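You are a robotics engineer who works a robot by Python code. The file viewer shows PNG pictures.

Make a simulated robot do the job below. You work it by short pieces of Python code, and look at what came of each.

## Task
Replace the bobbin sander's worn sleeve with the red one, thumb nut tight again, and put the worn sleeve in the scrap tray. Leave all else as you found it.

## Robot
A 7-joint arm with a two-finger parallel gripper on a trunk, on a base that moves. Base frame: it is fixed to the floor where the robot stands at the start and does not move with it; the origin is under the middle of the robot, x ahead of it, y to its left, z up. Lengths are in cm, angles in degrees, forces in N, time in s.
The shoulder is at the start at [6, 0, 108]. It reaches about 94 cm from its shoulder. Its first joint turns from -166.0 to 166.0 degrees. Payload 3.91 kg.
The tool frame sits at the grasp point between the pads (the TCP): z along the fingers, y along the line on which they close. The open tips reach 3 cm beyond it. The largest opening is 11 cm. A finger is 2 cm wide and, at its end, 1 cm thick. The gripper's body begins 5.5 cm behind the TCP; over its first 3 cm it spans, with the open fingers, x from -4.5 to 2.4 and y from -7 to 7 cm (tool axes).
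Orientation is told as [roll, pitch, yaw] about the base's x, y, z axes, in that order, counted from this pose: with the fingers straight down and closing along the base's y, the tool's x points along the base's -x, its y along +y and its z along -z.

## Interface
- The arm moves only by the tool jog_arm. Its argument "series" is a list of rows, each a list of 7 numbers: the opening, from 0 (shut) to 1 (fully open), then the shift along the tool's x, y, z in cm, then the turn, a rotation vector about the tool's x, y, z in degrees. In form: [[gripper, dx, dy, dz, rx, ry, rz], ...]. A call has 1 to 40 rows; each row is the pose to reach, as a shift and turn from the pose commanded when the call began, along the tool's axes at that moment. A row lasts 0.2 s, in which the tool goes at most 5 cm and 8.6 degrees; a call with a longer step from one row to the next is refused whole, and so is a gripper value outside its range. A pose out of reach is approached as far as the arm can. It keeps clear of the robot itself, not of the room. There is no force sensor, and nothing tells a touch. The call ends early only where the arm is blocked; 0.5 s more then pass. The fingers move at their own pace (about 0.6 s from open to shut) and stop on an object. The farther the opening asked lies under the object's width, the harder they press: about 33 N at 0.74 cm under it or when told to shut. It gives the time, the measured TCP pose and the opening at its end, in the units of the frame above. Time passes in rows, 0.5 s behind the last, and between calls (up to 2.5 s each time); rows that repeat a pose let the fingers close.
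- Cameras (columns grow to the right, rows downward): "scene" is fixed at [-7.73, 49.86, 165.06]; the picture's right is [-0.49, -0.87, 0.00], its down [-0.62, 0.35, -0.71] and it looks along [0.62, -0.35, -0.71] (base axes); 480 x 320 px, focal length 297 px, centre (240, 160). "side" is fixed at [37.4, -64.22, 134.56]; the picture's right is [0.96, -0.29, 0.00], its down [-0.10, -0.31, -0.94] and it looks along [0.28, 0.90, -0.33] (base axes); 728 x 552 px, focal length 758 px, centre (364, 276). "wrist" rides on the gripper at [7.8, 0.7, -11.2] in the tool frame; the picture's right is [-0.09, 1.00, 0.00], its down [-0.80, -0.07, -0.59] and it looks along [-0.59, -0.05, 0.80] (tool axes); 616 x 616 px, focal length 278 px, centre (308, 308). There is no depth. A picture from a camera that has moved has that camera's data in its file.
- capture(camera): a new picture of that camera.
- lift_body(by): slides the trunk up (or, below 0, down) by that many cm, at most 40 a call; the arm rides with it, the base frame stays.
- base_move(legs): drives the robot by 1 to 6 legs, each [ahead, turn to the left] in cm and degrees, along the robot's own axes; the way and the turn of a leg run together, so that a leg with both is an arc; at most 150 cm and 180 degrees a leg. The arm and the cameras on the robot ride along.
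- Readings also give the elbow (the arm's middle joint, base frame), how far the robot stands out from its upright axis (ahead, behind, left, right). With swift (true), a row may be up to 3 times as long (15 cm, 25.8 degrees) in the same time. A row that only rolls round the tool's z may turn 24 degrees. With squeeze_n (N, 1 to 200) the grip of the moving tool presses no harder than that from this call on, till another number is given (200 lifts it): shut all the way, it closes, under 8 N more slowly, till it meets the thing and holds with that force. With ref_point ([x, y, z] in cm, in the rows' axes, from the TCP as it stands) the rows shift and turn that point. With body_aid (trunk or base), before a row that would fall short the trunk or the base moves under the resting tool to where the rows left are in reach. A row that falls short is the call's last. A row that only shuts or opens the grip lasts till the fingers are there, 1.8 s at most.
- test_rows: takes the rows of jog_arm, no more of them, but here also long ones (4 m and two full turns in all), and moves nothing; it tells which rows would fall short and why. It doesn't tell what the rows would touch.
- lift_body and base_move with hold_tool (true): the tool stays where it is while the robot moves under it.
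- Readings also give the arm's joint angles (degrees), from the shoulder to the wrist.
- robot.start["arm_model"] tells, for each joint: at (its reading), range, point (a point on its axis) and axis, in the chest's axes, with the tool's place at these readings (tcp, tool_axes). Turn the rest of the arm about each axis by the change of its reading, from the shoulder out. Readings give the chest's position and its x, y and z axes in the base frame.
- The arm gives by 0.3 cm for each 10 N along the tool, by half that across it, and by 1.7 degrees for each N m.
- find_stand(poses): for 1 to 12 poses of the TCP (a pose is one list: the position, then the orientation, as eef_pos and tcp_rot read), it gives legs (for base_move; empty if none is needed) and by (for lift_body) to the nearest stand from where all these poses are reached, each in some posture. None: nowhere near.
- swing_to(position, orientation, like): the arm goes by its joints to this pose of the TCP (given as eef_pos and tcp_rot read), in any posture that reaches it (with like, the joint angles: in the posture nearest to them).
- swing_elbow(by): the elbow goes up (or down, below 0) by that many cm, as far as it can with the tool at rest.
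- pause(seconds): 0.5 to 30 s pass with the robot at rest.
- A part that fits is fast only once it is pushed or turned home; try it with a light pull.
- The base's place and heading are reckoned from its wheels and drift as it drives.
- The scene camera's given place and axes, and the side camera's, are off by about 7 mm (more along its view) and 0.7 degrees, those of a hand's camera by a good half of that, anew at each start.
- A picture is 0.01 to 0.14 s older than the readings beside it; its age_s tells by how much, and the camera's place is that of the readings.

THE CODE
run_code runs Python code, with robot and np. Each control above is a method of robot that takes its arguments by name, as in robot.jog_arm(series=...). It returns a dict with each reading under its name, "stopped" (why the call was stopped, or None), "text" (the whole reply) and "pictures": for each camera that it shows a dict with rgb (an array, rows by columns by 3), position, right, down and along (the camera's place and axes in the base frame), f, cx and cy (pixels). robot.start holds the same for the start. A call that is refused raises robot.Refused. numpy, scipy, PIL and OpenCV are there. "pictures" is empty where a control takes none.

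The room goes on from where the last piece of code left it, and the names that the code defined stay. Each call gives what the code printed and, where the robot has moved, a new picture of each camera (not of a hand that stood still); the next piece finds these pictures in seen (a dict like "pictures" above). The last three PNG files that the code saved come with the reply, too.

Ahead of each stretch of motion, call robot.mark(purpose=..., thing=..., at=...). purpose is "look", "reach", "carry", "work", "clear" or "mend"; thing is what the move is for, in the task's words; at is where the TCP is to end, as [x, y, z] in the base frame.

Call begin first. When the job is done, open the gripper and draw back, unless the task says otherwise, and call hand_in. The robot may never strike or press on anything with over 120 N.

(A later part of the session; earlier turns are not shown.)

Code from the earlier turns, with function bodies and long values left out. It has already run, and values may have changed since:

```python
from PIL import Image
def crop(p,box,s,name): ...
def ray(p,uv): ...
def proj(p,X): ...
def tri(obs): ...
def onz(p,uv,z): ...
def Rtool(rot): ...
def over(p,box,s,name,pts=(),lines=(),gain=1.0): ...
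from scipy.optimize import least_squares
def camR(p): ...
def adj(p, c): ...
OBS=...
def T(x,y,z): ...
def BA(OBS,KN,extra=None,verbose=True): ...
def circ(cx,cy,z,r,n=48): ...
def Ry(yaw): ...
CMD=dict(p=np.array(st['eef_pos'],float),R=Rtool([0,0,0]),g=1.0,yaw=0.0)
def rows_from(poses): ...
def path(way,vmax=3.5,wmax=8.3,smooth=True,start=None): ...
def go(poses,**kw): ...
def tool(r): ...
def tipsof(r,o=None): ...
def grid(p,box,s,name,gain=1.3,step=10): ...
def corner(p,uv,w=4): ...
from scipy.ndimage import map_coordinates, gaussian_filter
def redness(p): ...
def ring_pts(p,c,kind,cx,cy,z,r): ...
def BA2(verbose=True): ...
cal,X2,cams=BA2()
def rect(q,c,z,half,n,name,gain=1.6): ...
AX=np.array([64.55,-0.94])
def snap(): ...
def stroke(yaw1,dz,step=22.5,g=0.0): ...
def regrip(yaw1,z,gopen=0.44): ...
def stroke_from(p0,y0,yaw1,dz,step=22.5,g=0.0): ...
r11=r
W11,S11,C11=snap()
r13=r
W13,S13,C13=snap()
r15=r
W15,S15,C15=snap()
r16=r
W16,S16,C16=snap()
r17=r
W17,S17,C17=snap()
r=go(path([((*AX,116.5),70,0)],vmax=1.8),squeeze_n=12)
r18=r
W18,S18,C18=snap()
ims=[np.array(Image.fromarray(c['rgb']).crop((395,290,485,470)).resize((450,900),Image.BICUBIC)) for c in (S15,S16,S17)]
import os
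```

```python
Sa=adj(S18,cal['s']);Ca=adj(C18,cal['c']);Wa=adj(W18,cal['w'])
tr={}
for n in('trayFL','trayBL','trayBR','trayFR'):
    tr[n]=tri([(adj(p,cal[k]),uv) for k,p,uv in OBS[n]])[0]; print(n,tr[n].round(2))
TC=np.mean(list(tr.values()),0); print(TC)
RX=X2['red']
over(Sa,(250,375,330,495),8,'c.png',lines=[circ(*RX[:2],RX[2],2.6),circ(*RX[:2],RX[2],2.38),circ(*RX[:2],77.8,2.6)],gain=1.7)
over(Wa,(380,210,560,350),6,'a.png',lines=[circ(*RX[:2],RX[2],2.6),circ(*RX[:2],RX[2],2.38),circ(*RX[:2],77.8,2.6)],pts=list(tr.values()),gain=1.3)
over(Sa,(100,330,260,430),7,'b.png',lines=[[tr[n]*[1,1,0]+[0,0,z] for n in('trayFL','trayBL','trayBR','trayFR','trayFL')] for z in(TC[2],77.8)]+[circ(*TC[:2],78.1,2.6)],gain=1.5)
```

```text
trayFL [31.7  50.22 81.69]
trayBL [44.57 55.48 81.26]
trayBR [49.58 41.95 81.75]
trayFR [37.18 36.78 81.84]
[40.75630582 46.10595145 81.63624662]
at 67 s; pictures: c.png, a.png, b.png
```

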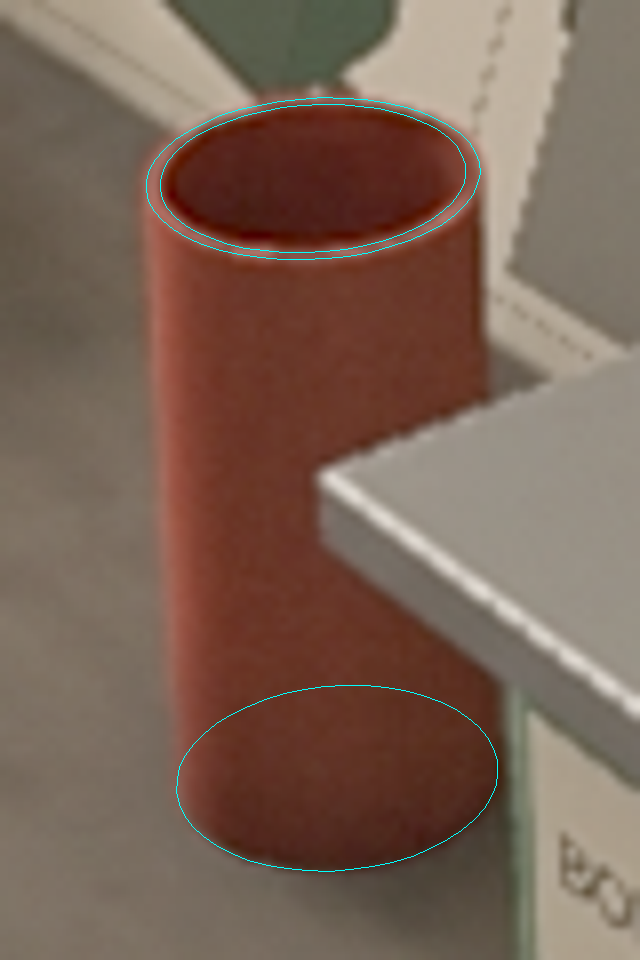

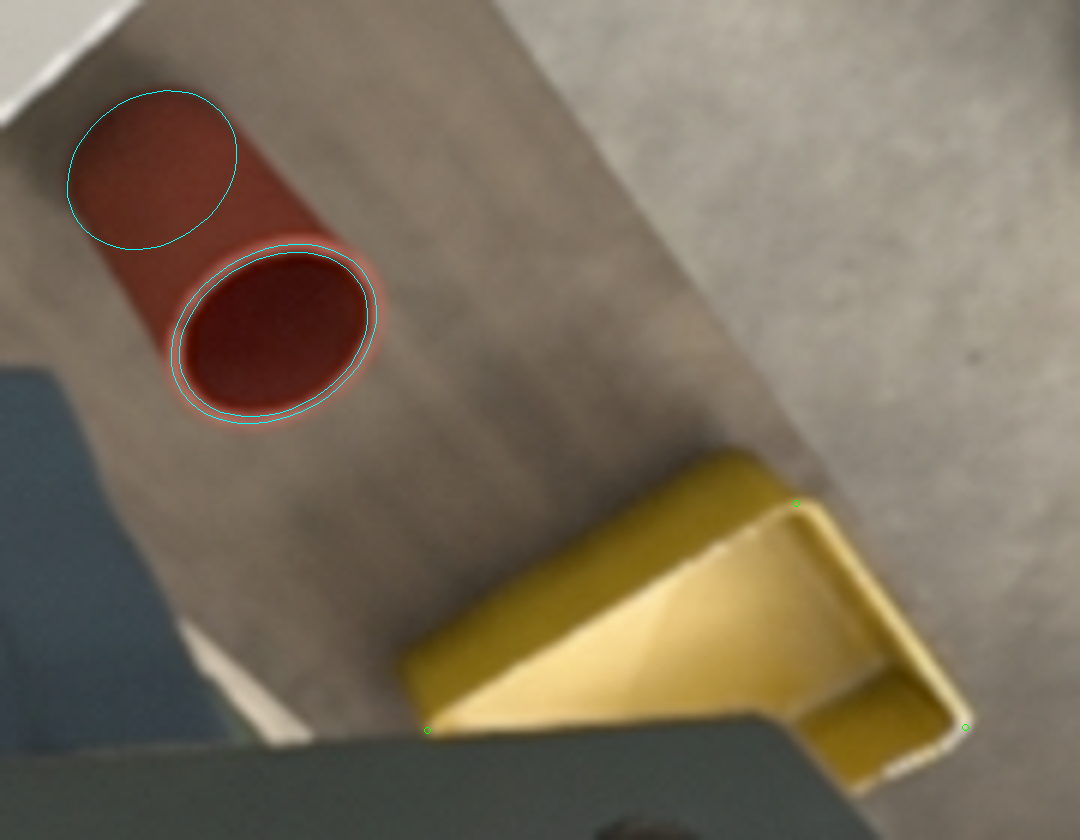

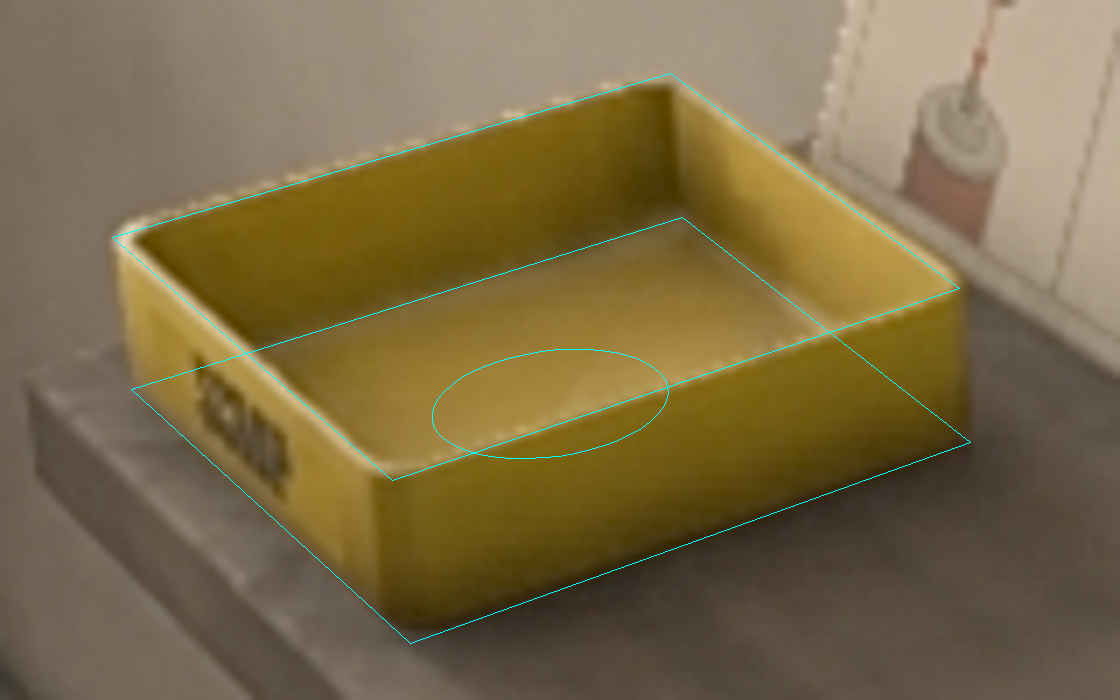

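```python
PT_=np.array([40.5,46.0])
robot.mark(purpose='carry',thing='worn sleeve',at=[40.5,46.0,87.5])
ps=path([((61.3,4.8,116.3),70,0),((*PT_,96.0),70,0),((*PT_,88.8),70,0)],vmax=4.2)
ps+=[(np.array([*PT_,87.9]),70,0),(np.array([*PT_,87.5]),70,0)]
print(robot.test_rows(series=rows_from(ps))['text'],len(ps))
r=go(ps); r19=r
W19,S19,C19=snap()
over(adj(S19,cal['s']),(100,250,280,430),6,'b.png',lines=[circ(*PT_,78.1,2.6)],pts=tipsof(r),gain=1.5)
over(adj(W19,cal['w']),(200,150,420,360),5,'c.png',gain=1.5)
```

```text
every row is in reach 19
t 71.0 pos [40.71, 46.01, 87.79] rot [-0.1, -0.1, 70.0] open 4.81 J [-34.0, 51.5, 29.1, 88.3, -30.6, 48.3, 4.6] | cmd [40.5 46.  87.5] 70
at 71 s; pictures: scene, wrist, side, b.png, c.png
```

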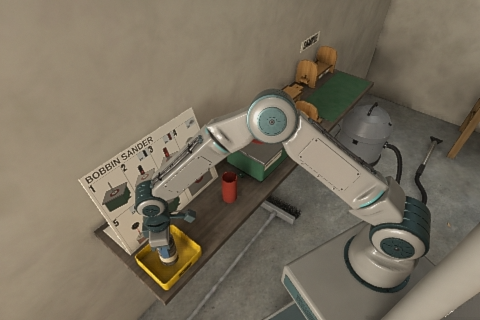

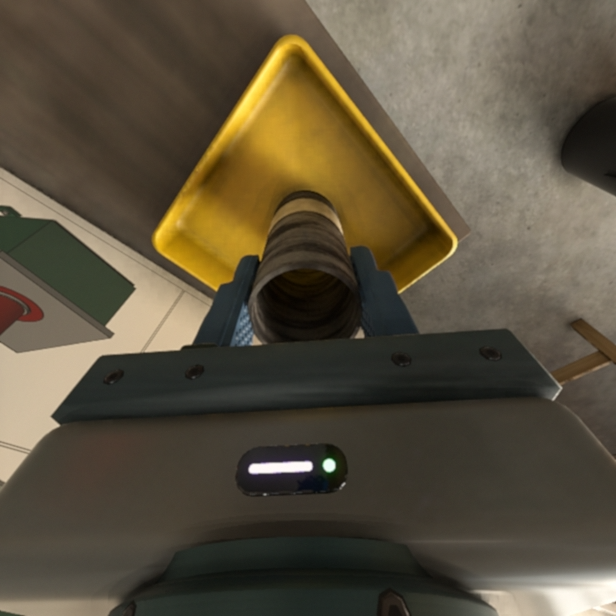

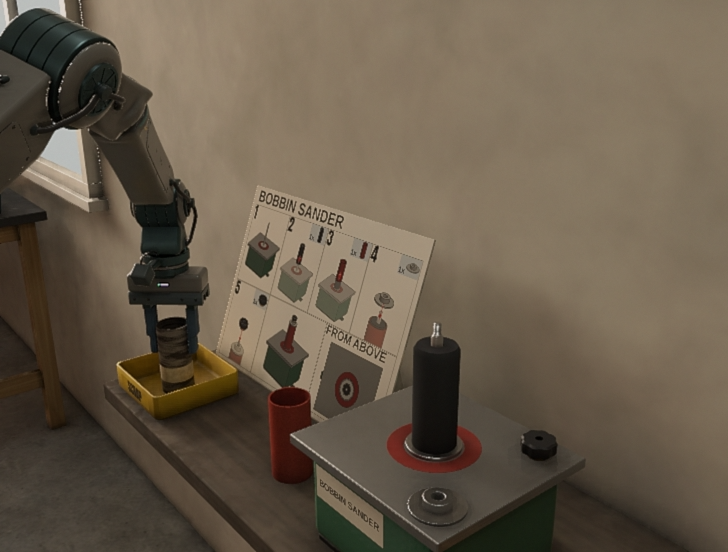

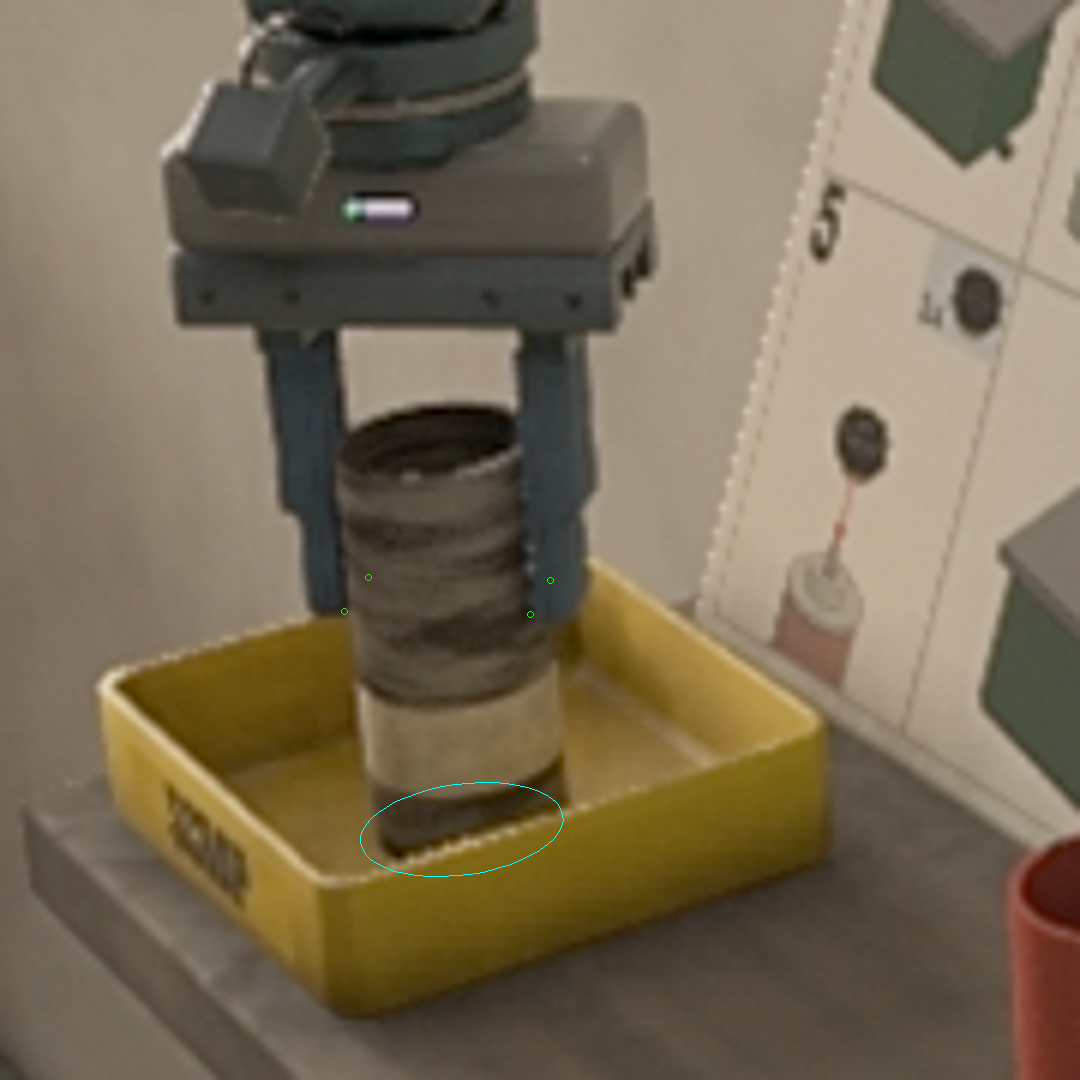

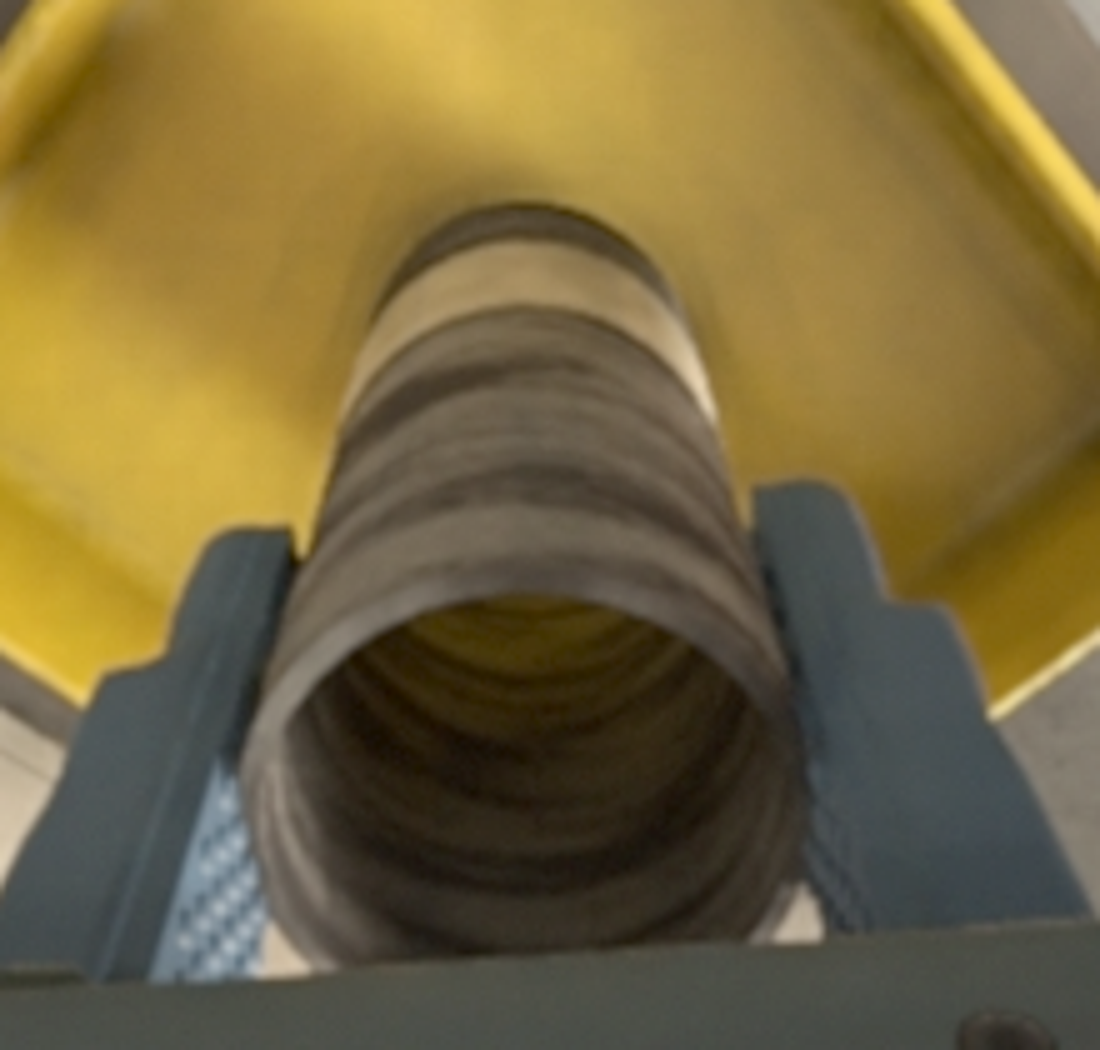

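```python
robot.mark(purpose='reach',thing='red sleeve',at=[53.1,18.6,87.1])
p0=CMD['p'].copy()
ps=[(p0,70,0.62)]
ps+=path([((p0[0],p0[1],95.0),70,0.68),((*RX[:2],94.5),70,0.68),((*RX[:2],92.8),70,0.68)],vmax=4.0,start=(p0,70,0.62))
for p in ps: print(np.round(p[0],2),round(p[2],2))
r=go(ps); r20=r
W20,S20,C20=snap()
Wa=adj(W20,cal['w'])
over(Wa,(220,150,400,330),6,'a.png',lines=[circ(*RX[:2],RX[2],2.6),circ(*RX[:2],RX[2],2.38),circ(*RX[:2],77.8,2.6)],gain=1.3)
over(adj(S20,cal['s']),(100,290,350,495),4.5,'b.png',pts=tipsof(r),gain=1.5)
```

```text
[40.5 46.  87.5] 0.62
[40.5  46.   88.92] 0.63
[40.5  46.   92.46] 0.66
[41.05 44.8  94.81] 0.68
[42.52 41.62 94.92] 0.68
[44.05 38.27 94.86] 0.68
[45.59 34.93 94.8 ] 0.68
[47.13 31.59 94.74] 0.68
[48.67 28.24 94.68] 0.68
[50.21 24.9  94.62] 0.68
[51.74 21.55 94.55] 0.68
[52.93 18.97 93.81] 0.68
[53.11 18.59 92.8 ] 0.68
t 74.2 pos [53.16, 18.8, 92.67] rot [0.0, -0.2, 70.1] open 7.43 J [2.1, 38.8, 31.6, 104.1, -27.6, 44.8, -26.2] | cmd [53.11 18.59 92.8 ] 70.0
at 74 s; pictures: scene, wrist, side, a.png, b.png
```

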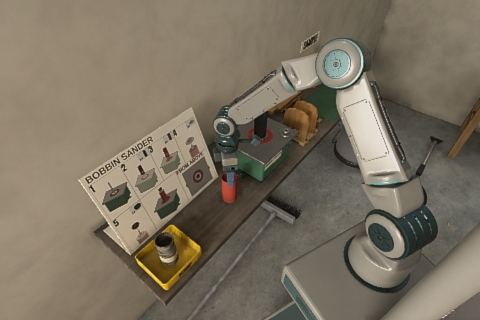

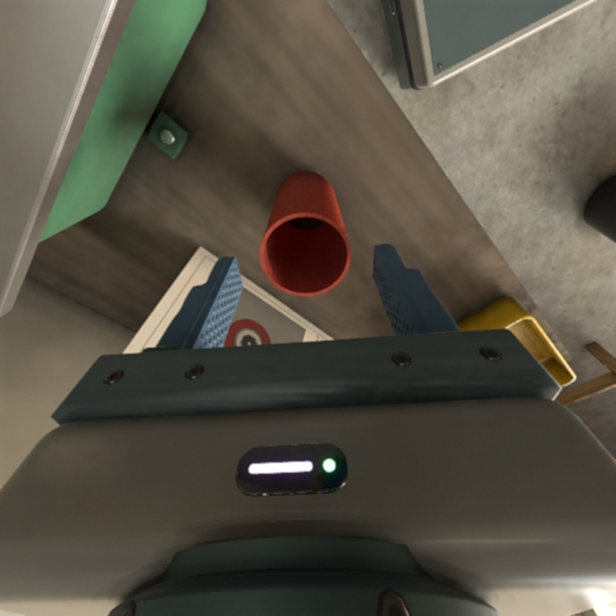

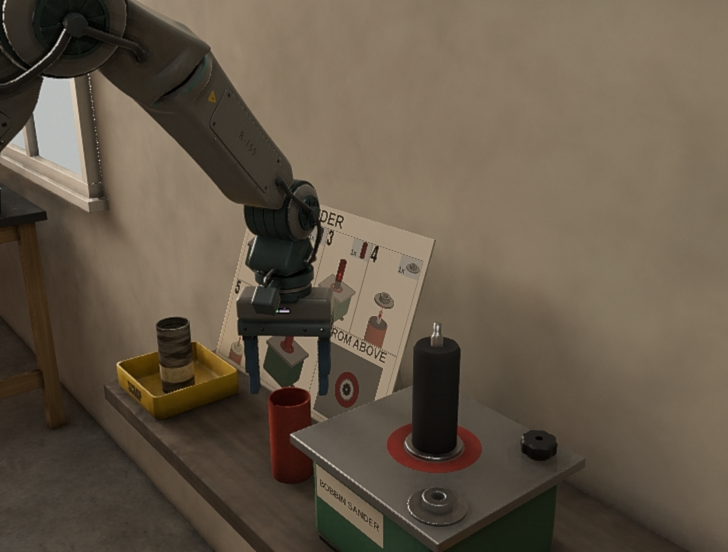

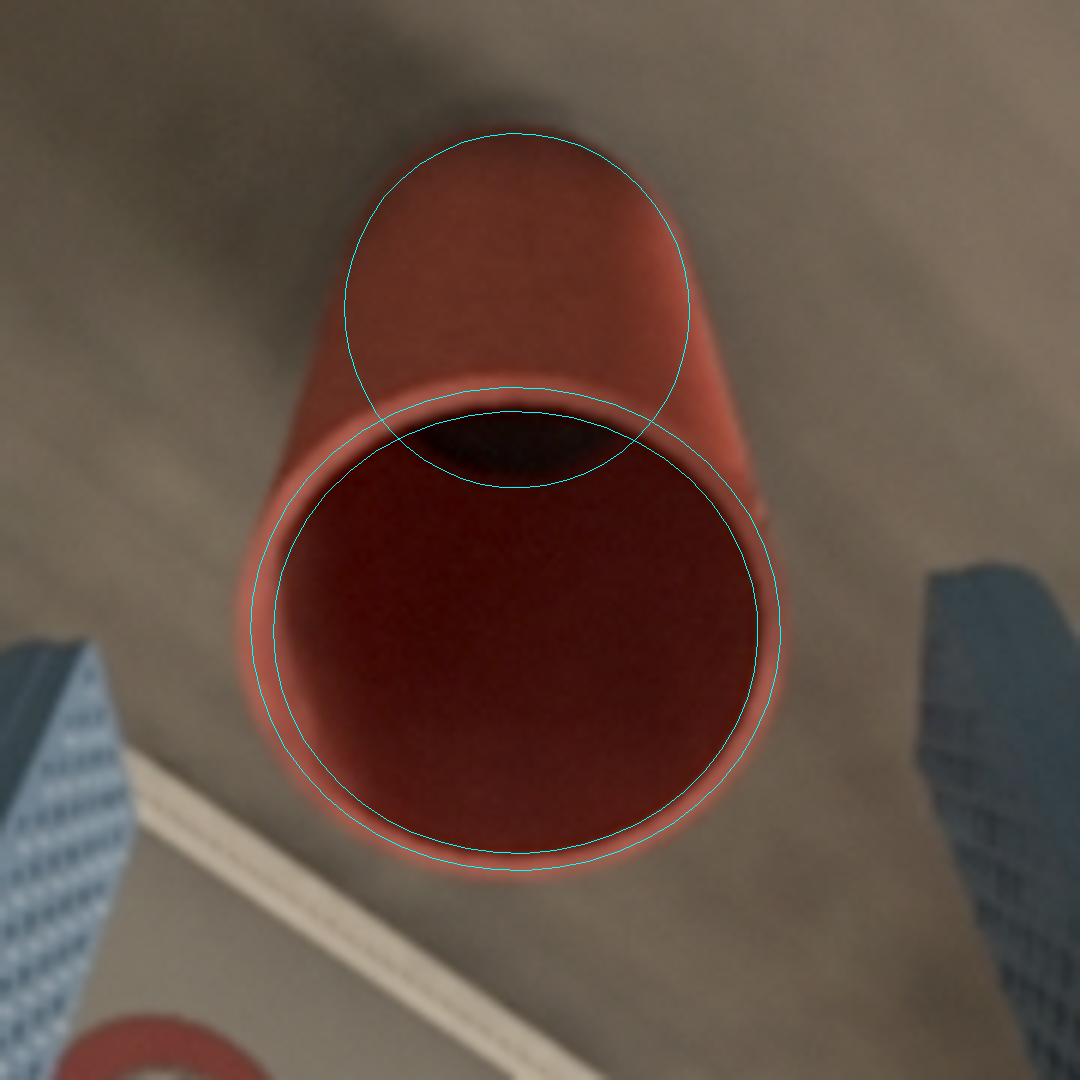

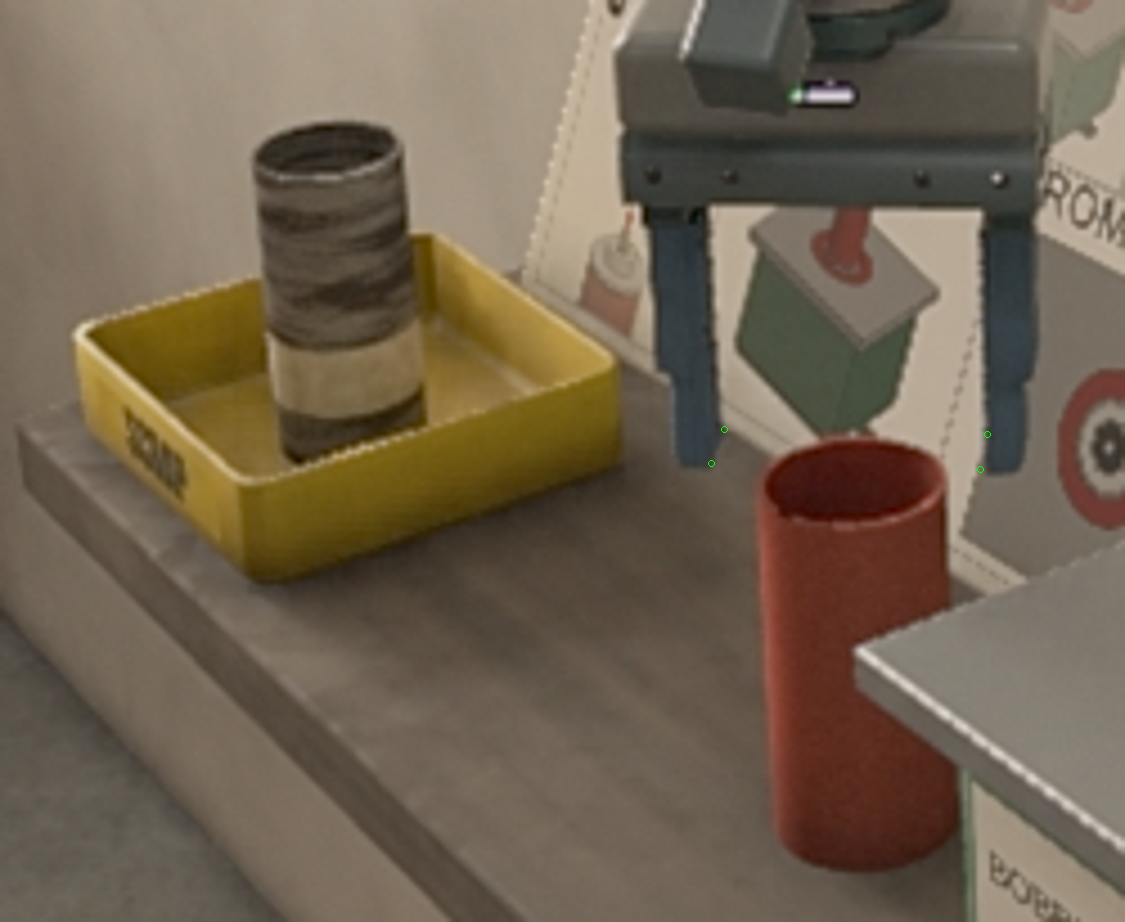

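```python
CMD['p']=CMD['p']+np.array([0.04,0.18,-0.05])
ps=path([((*RX[:2],87.15),70,0.58)],vmax=2.5)
ps+=[(ps[-1][0],70,0.0)]
r=go(ps,squeeze_n=5); r21=r
print(r['text'])
W21,S21,C21=snap()
Wa=adj(W21,cal['w'])
over(Wa,(200,150,420,360),5,'a.png',lines=[circ(*RX[:2],RX[2]+.05,2.68),circ(*RX[:2],77.8,2.68)],gain=1.3)
over(adj(S21,cal['s']),(230,340,350,495),6,'b.png',pts=tipsof(r),gain=1.5)
```

```text
t 77.1 pos [52.93, 18.31, 87.19] rot [0.1, -0.1, 70.1] open 5.07 J [-0.5, 44.0, 27.7, 105.1, -31.0, 38.6, -23.7] | cmd [53.11 18.59 87.15] 70
time: 77.1
eef_pos: [52.93, 18.31, 87.19]
tcp_rot: [0.1, -0.1, 70.1]
opening: 5.07
joint angles: [-0.5, 44.0, 27.7, 105.1, -31.0, 38.6, -23.7]
elbow: [34.9, 2.14, 133.03]
joints allow a turn about the tool's z of: [270.0, -170.0]
trunk travel left (down, up): [-52.5, 8.5]
robot x, y, heading: [0.01, -0.04, -0.1]
stands out: [59.1, 25.0, 25.8, 25.8]
chest position: [-0.03, -0.02, 107.95]
chest axes: [[1.0, 0.0, -0.0001], [0.0, 1.0, -0.0001], [0.0001, 0.0001, 1.0]]
at 77 s; pictures: scene, wrist, side, a.png, b.png
```

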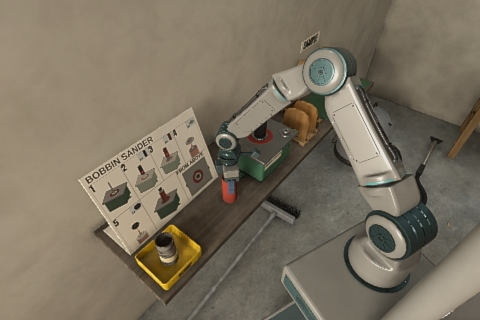

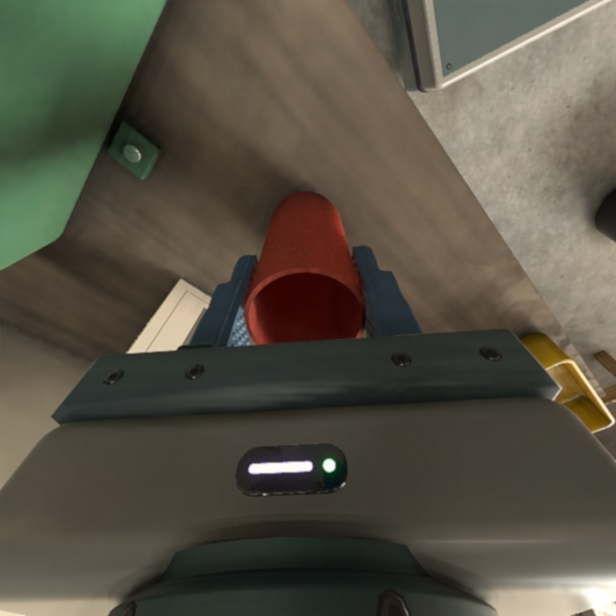

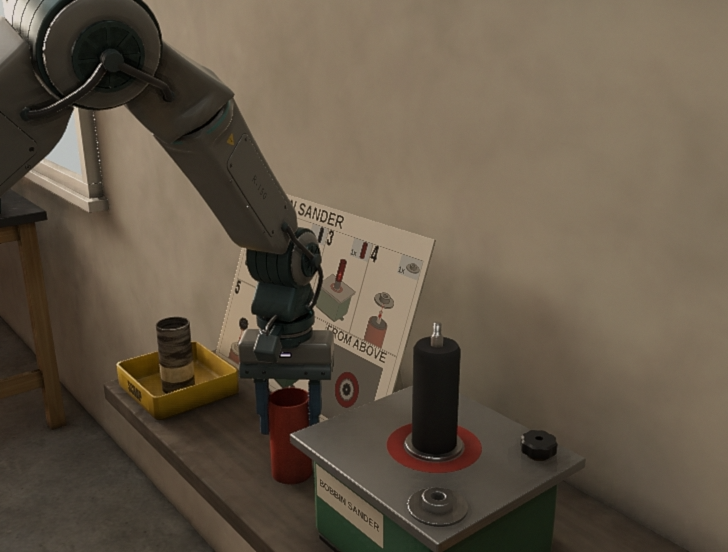

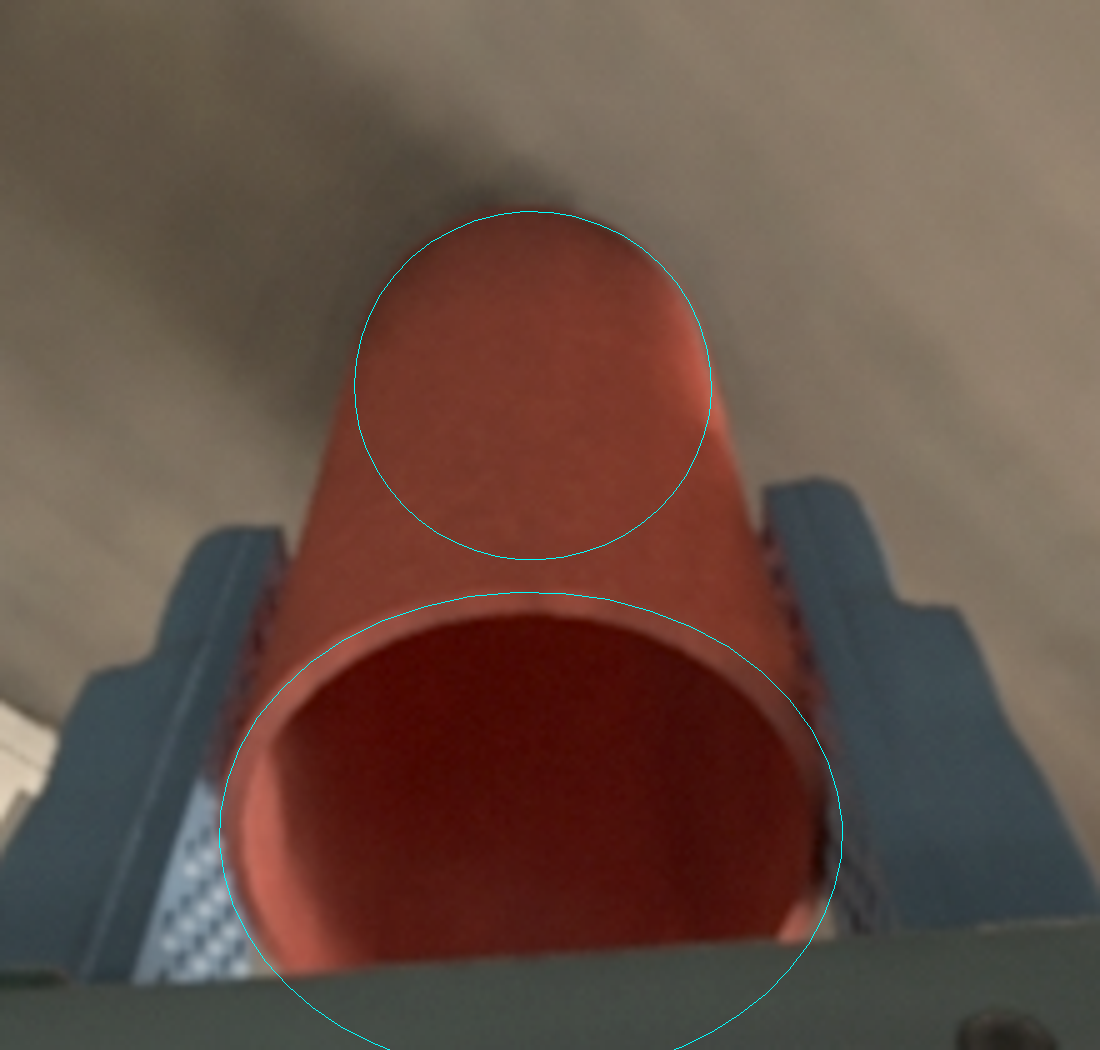

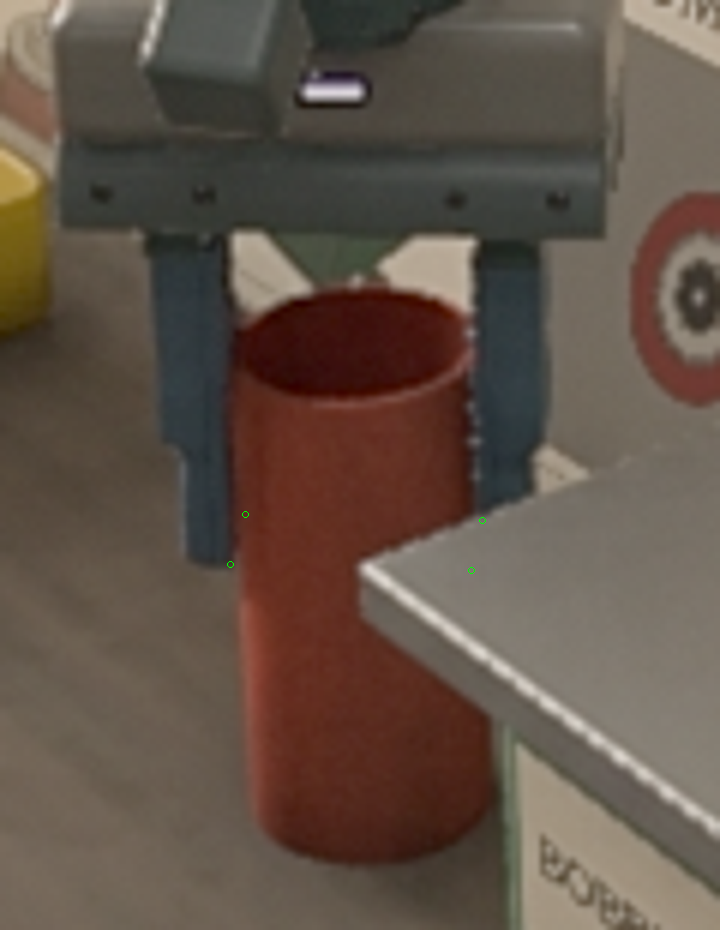

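```python
CMD['p']=CMD['p']-np.array([0.06,0.16,-0.03])
tx=Ry(70)[:2,0]; ty=Ry(70)[:2,1]
TG=AX+0.25*tx
robot.mark(purpose='carry',thing='red sleeve',at=[*map(float,TG.round(2)),101.3])
p0=CMD['p'].copy(); d=(p0[:2]-TG)/np.linalg.norm(p0[:2]-TG)
ps=path([((p0[0],p0[1],100.0),70,0),((*(TG+8*d),116.3),70,0),((*TG,116.5),70,0),((*TG,113.0),70,0)],vmax=3.3)
for p in ps: print(np.round(p[0],1),round(np.linalg.norm(p[0][:2]-AX),1))
r=go(ps); r22=r
W22,S22,C22=snap()
over(adj(W22,cal['w']),(230,120,390,300),6,'a.png',gain=1.4)
over(adj(S22,cal['s']),(390,210,490,380),6,'b.png',gain=1.6)
```

```text
[53.  18.4 88.4] 22.5
[53.  18.4 91.5] 22.5
[53.  18.4 94.6] 22.5
[53.  18.4 97.8] 22.5
[ 53.4  17.8 100.6] 21.8
[ 54.4  16.1 103. ] 19.8
[ 55.5  14.3 105.3] 17.7
[ 56.5  12.5 107.7] 15.6
[ 57.6  10.6 110. ] 13.5
[ 58.6   8.8 112.3] 11.4
[ 59.7   7.  114.7] 9.3
[ 60.9   4.9 116.2] 6.9
[ 62.5   2.2 116.4] 3.8
[ 64.   -0.3 116.3] 0.8
[ 64.5  -1.2 114.2] 0.3
[ 64.5  -1.2 113. ] 0.2
t 80.8 pos [64.38, -1.19, 112.99] rot [0.1, 0.0, 70.1] open 5.04 J [22.2, 36.1, 35.9, 71.4, -20.5, 78.8, -57.8] | cmd [ 64.46  -1.17 113.  ] 70.0
at 81 s; pictures: scene, wrist, side, a.png, b.png
```

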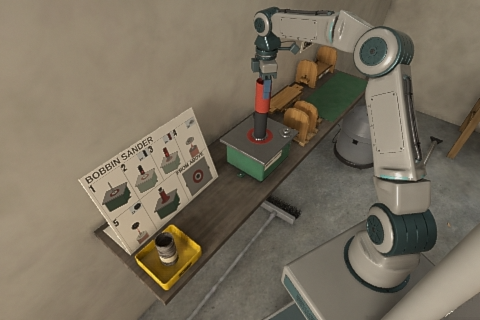

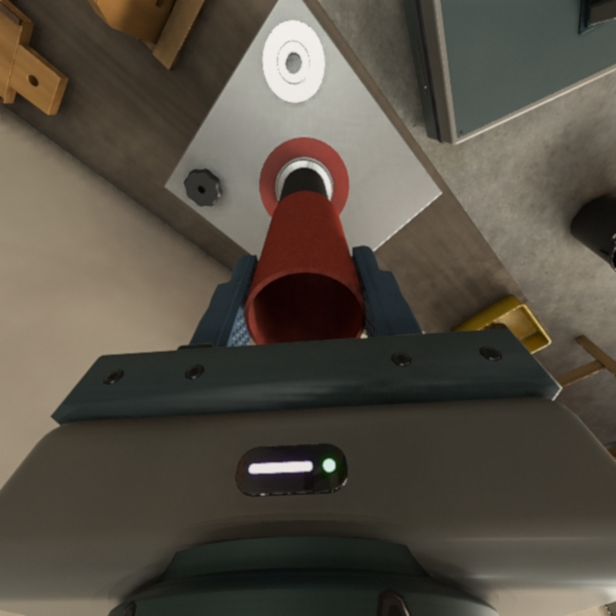

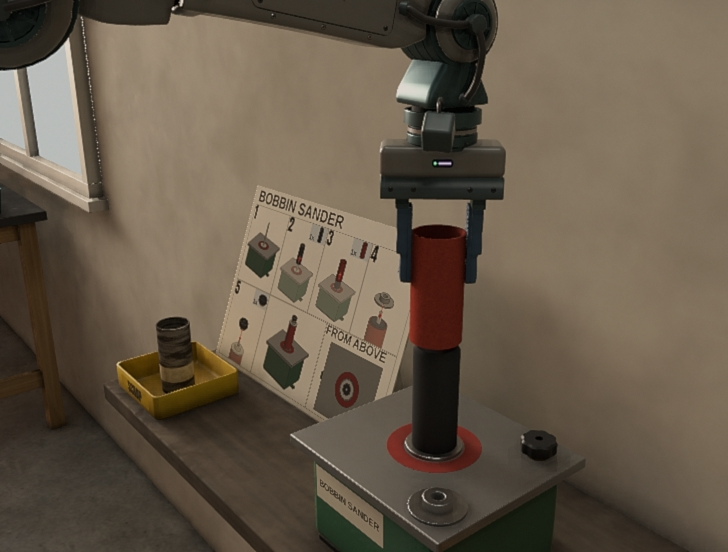

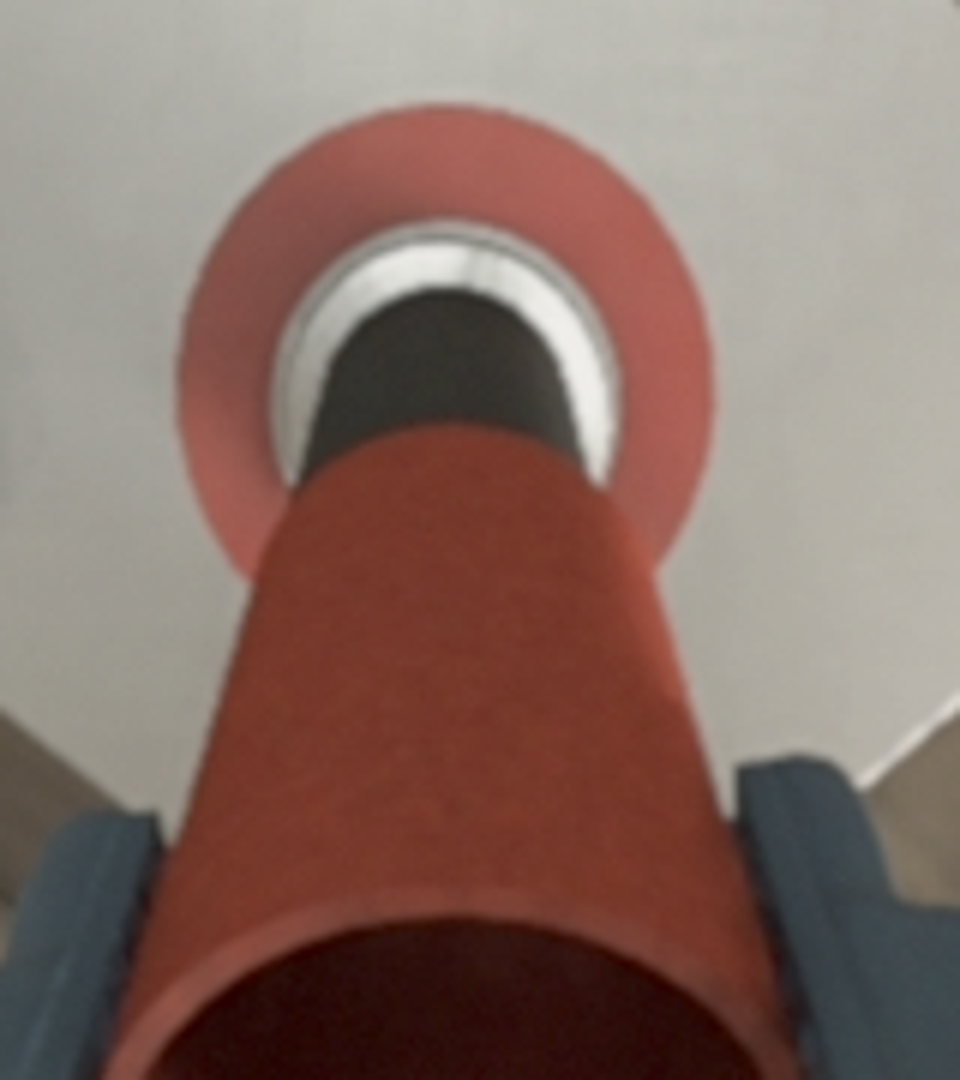

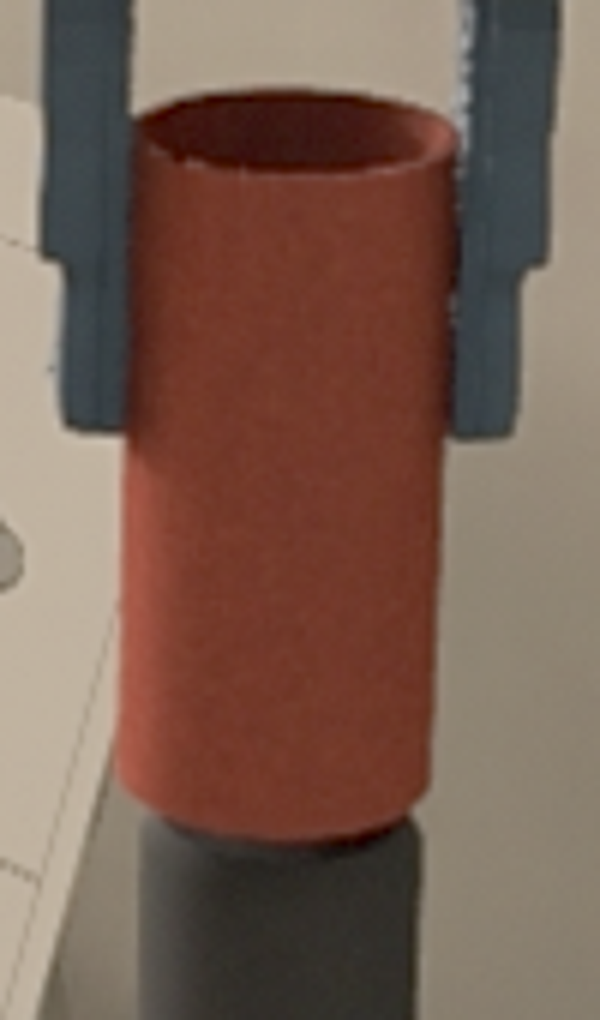

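```python
def ring_center(Wk):
    q=adj(Wk,cal['w']); Uv=ring_pts(Wk,cal['w'],'w',*AX,91.37,4.95)
    Y=np.array([onz(q,u,91.37) for u in Uv])[:,:2]
    s=least_squares(lambda x:np.linalg.norm(Y-x[:2],axis=1)-x[2],[*AX,4.95],loss='soft_l1',f_scale=.03)
    return s.x,len(Uv),np.std(s.fun)
for n,Wk,rk in(('16',W16,r16),('18',W18,r18),('22',W22,r22),('12',W11,r11),('13',W13,r13)):
    c,k,sd=ring_center(Wk); print(n,c.round(3),k,round(sd,3),'tcp',rk['eef_pos'])
q=adj(W22,cal['w']); I=redness(W22)
pts=[]
for u in np.arange(286,326,2):
    v=np.arange(184,215,.1); val=map_coordinates(I,[v-.5,np.full_like(v,u-.5)],order=1)
    hi=val[-20:].mean(); lo=val[:20].mean()
    if lo<12: pts.append((u,v[np.argmax(val>(hi+lo)/2)]))
zb=r22['eef_pos'][2]-(87.19-77.85)
Y=np.array([onz(q,u,zb) for u in pts])[:,:2]
for rad in(2.58,2.63,2.68):
    s=least_squares(lambda x:np.linalg.norm(Y-x,axis=1)-rad,AX); c=ring_center(W22)[0][:2]
    print(rad,s.x.round(3),'off tool x,y',((s.x-c)@tx).round(3),((s.x-c)@ty).round(3),np.std(s.fun).round(3))
# same measure on the worn sleeve while it sat on the drum
q16=adj(W16,cal['w']); over(q16,(260,170,350,230),11,'a.png',lines=[circ(*ring_center(W16)[0][:2],91.9,2.6)],gain=1.4)
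over(q,(260,150,350,230),11,'b.png',lines=[circ(*ring_center(W22)[0][:2],zb,2.6),circ(*ring_center(W22)[0][:2],91.9,2.35)],gain=1.4)
over(adj(S22,cal['s']),(395,300,485,370),11,'c.png',lines=[circ(*AX,zb,2.6),circ(*AX,102.5,2.35)],gain=1.6)
```

```text
16 [64.632 -1.001  4.994] 39 0.067 tcp [64.5, -0.95, 101.27]
18 [64.57  -1.012  4.969] 42 0.013 tcp [64.57, -0.93, 116.38]
22 [64.614 -1.074  4.952] 43 0.022 tcp [64.38, -1.19, 112.99]
12 [64.576 -0.978  5.009] 39 0.01 tcp [64.65, -1.07, 106.37]
13 [64.649 -1.025  4.981] 39 0.011 tcp [64.36, -0.92, 110.38]
2.58 [64.362 -1.276] off tool x,y 0.276 0.167 0.005
2.63 [64.384 -1.228] off tool x,y 0.224 0.164 0.005
2.68 [64.405 -1.18 ] off tool x,y 0.171 0.16 0.005
at 81 s; pictures: a.png, b.png, c.png
```

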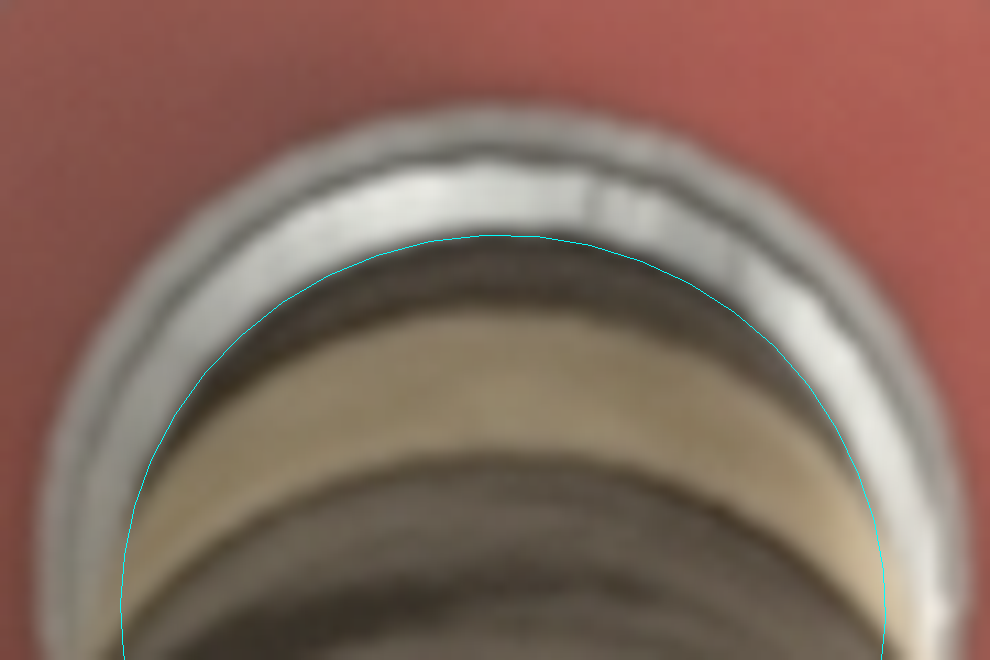

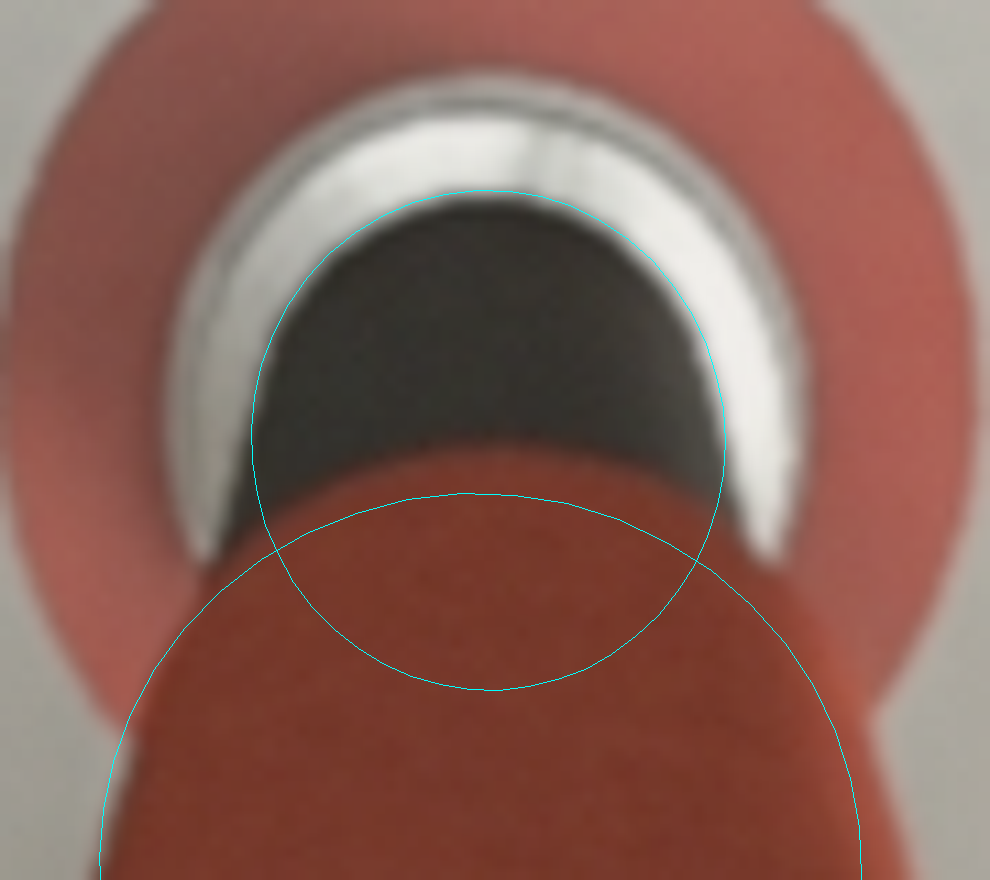

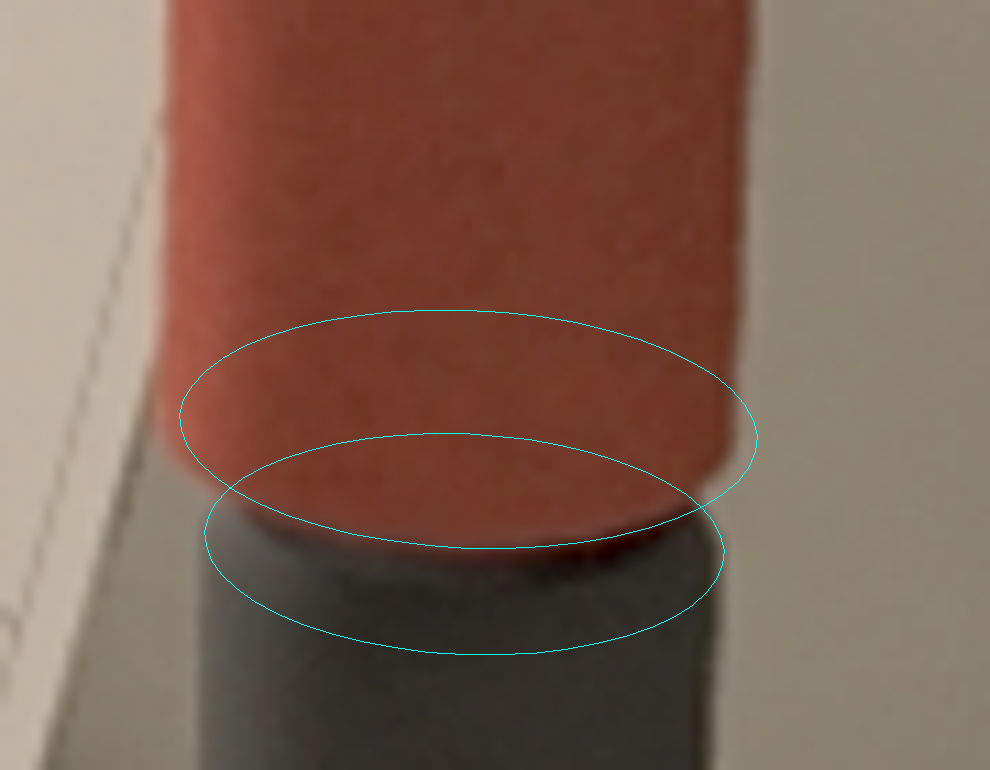

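```python
TG2=CMD['p'][:2]-0.2*tx-0.16*ty
robot.mark(purpose='work',thing='red sleeve',at=[*map(float,TG2.round(2)),101.2])
ps=[(np.array([*TG2,z]),70,0.0) for z in (112.8,112.45,112.05,111.6,111.0,110.3,109.5)]
r=go(ps); r23=r
W23,S23,C23=snap()
over(adj(W23,cal['w']),(200,150,420,360),5,'a.png',gain=1.4)
over(adj(S23,cal['s']),(390,210,490,400),5.5,'b.png',gain=1.6)
```

```text
t 82.6 pos [64.62, -1.04, 109.6] rot [0.2, 0.0, 70.1] open 5.04 J [22.0, 37.8, 35.0, 74.4, -21.3, 74.4, -57.1] | cmd [ 64.68  -1.04 109.5 ] 70
at 83 s; pictures: scene, wrist, side, a.png, b.png
```

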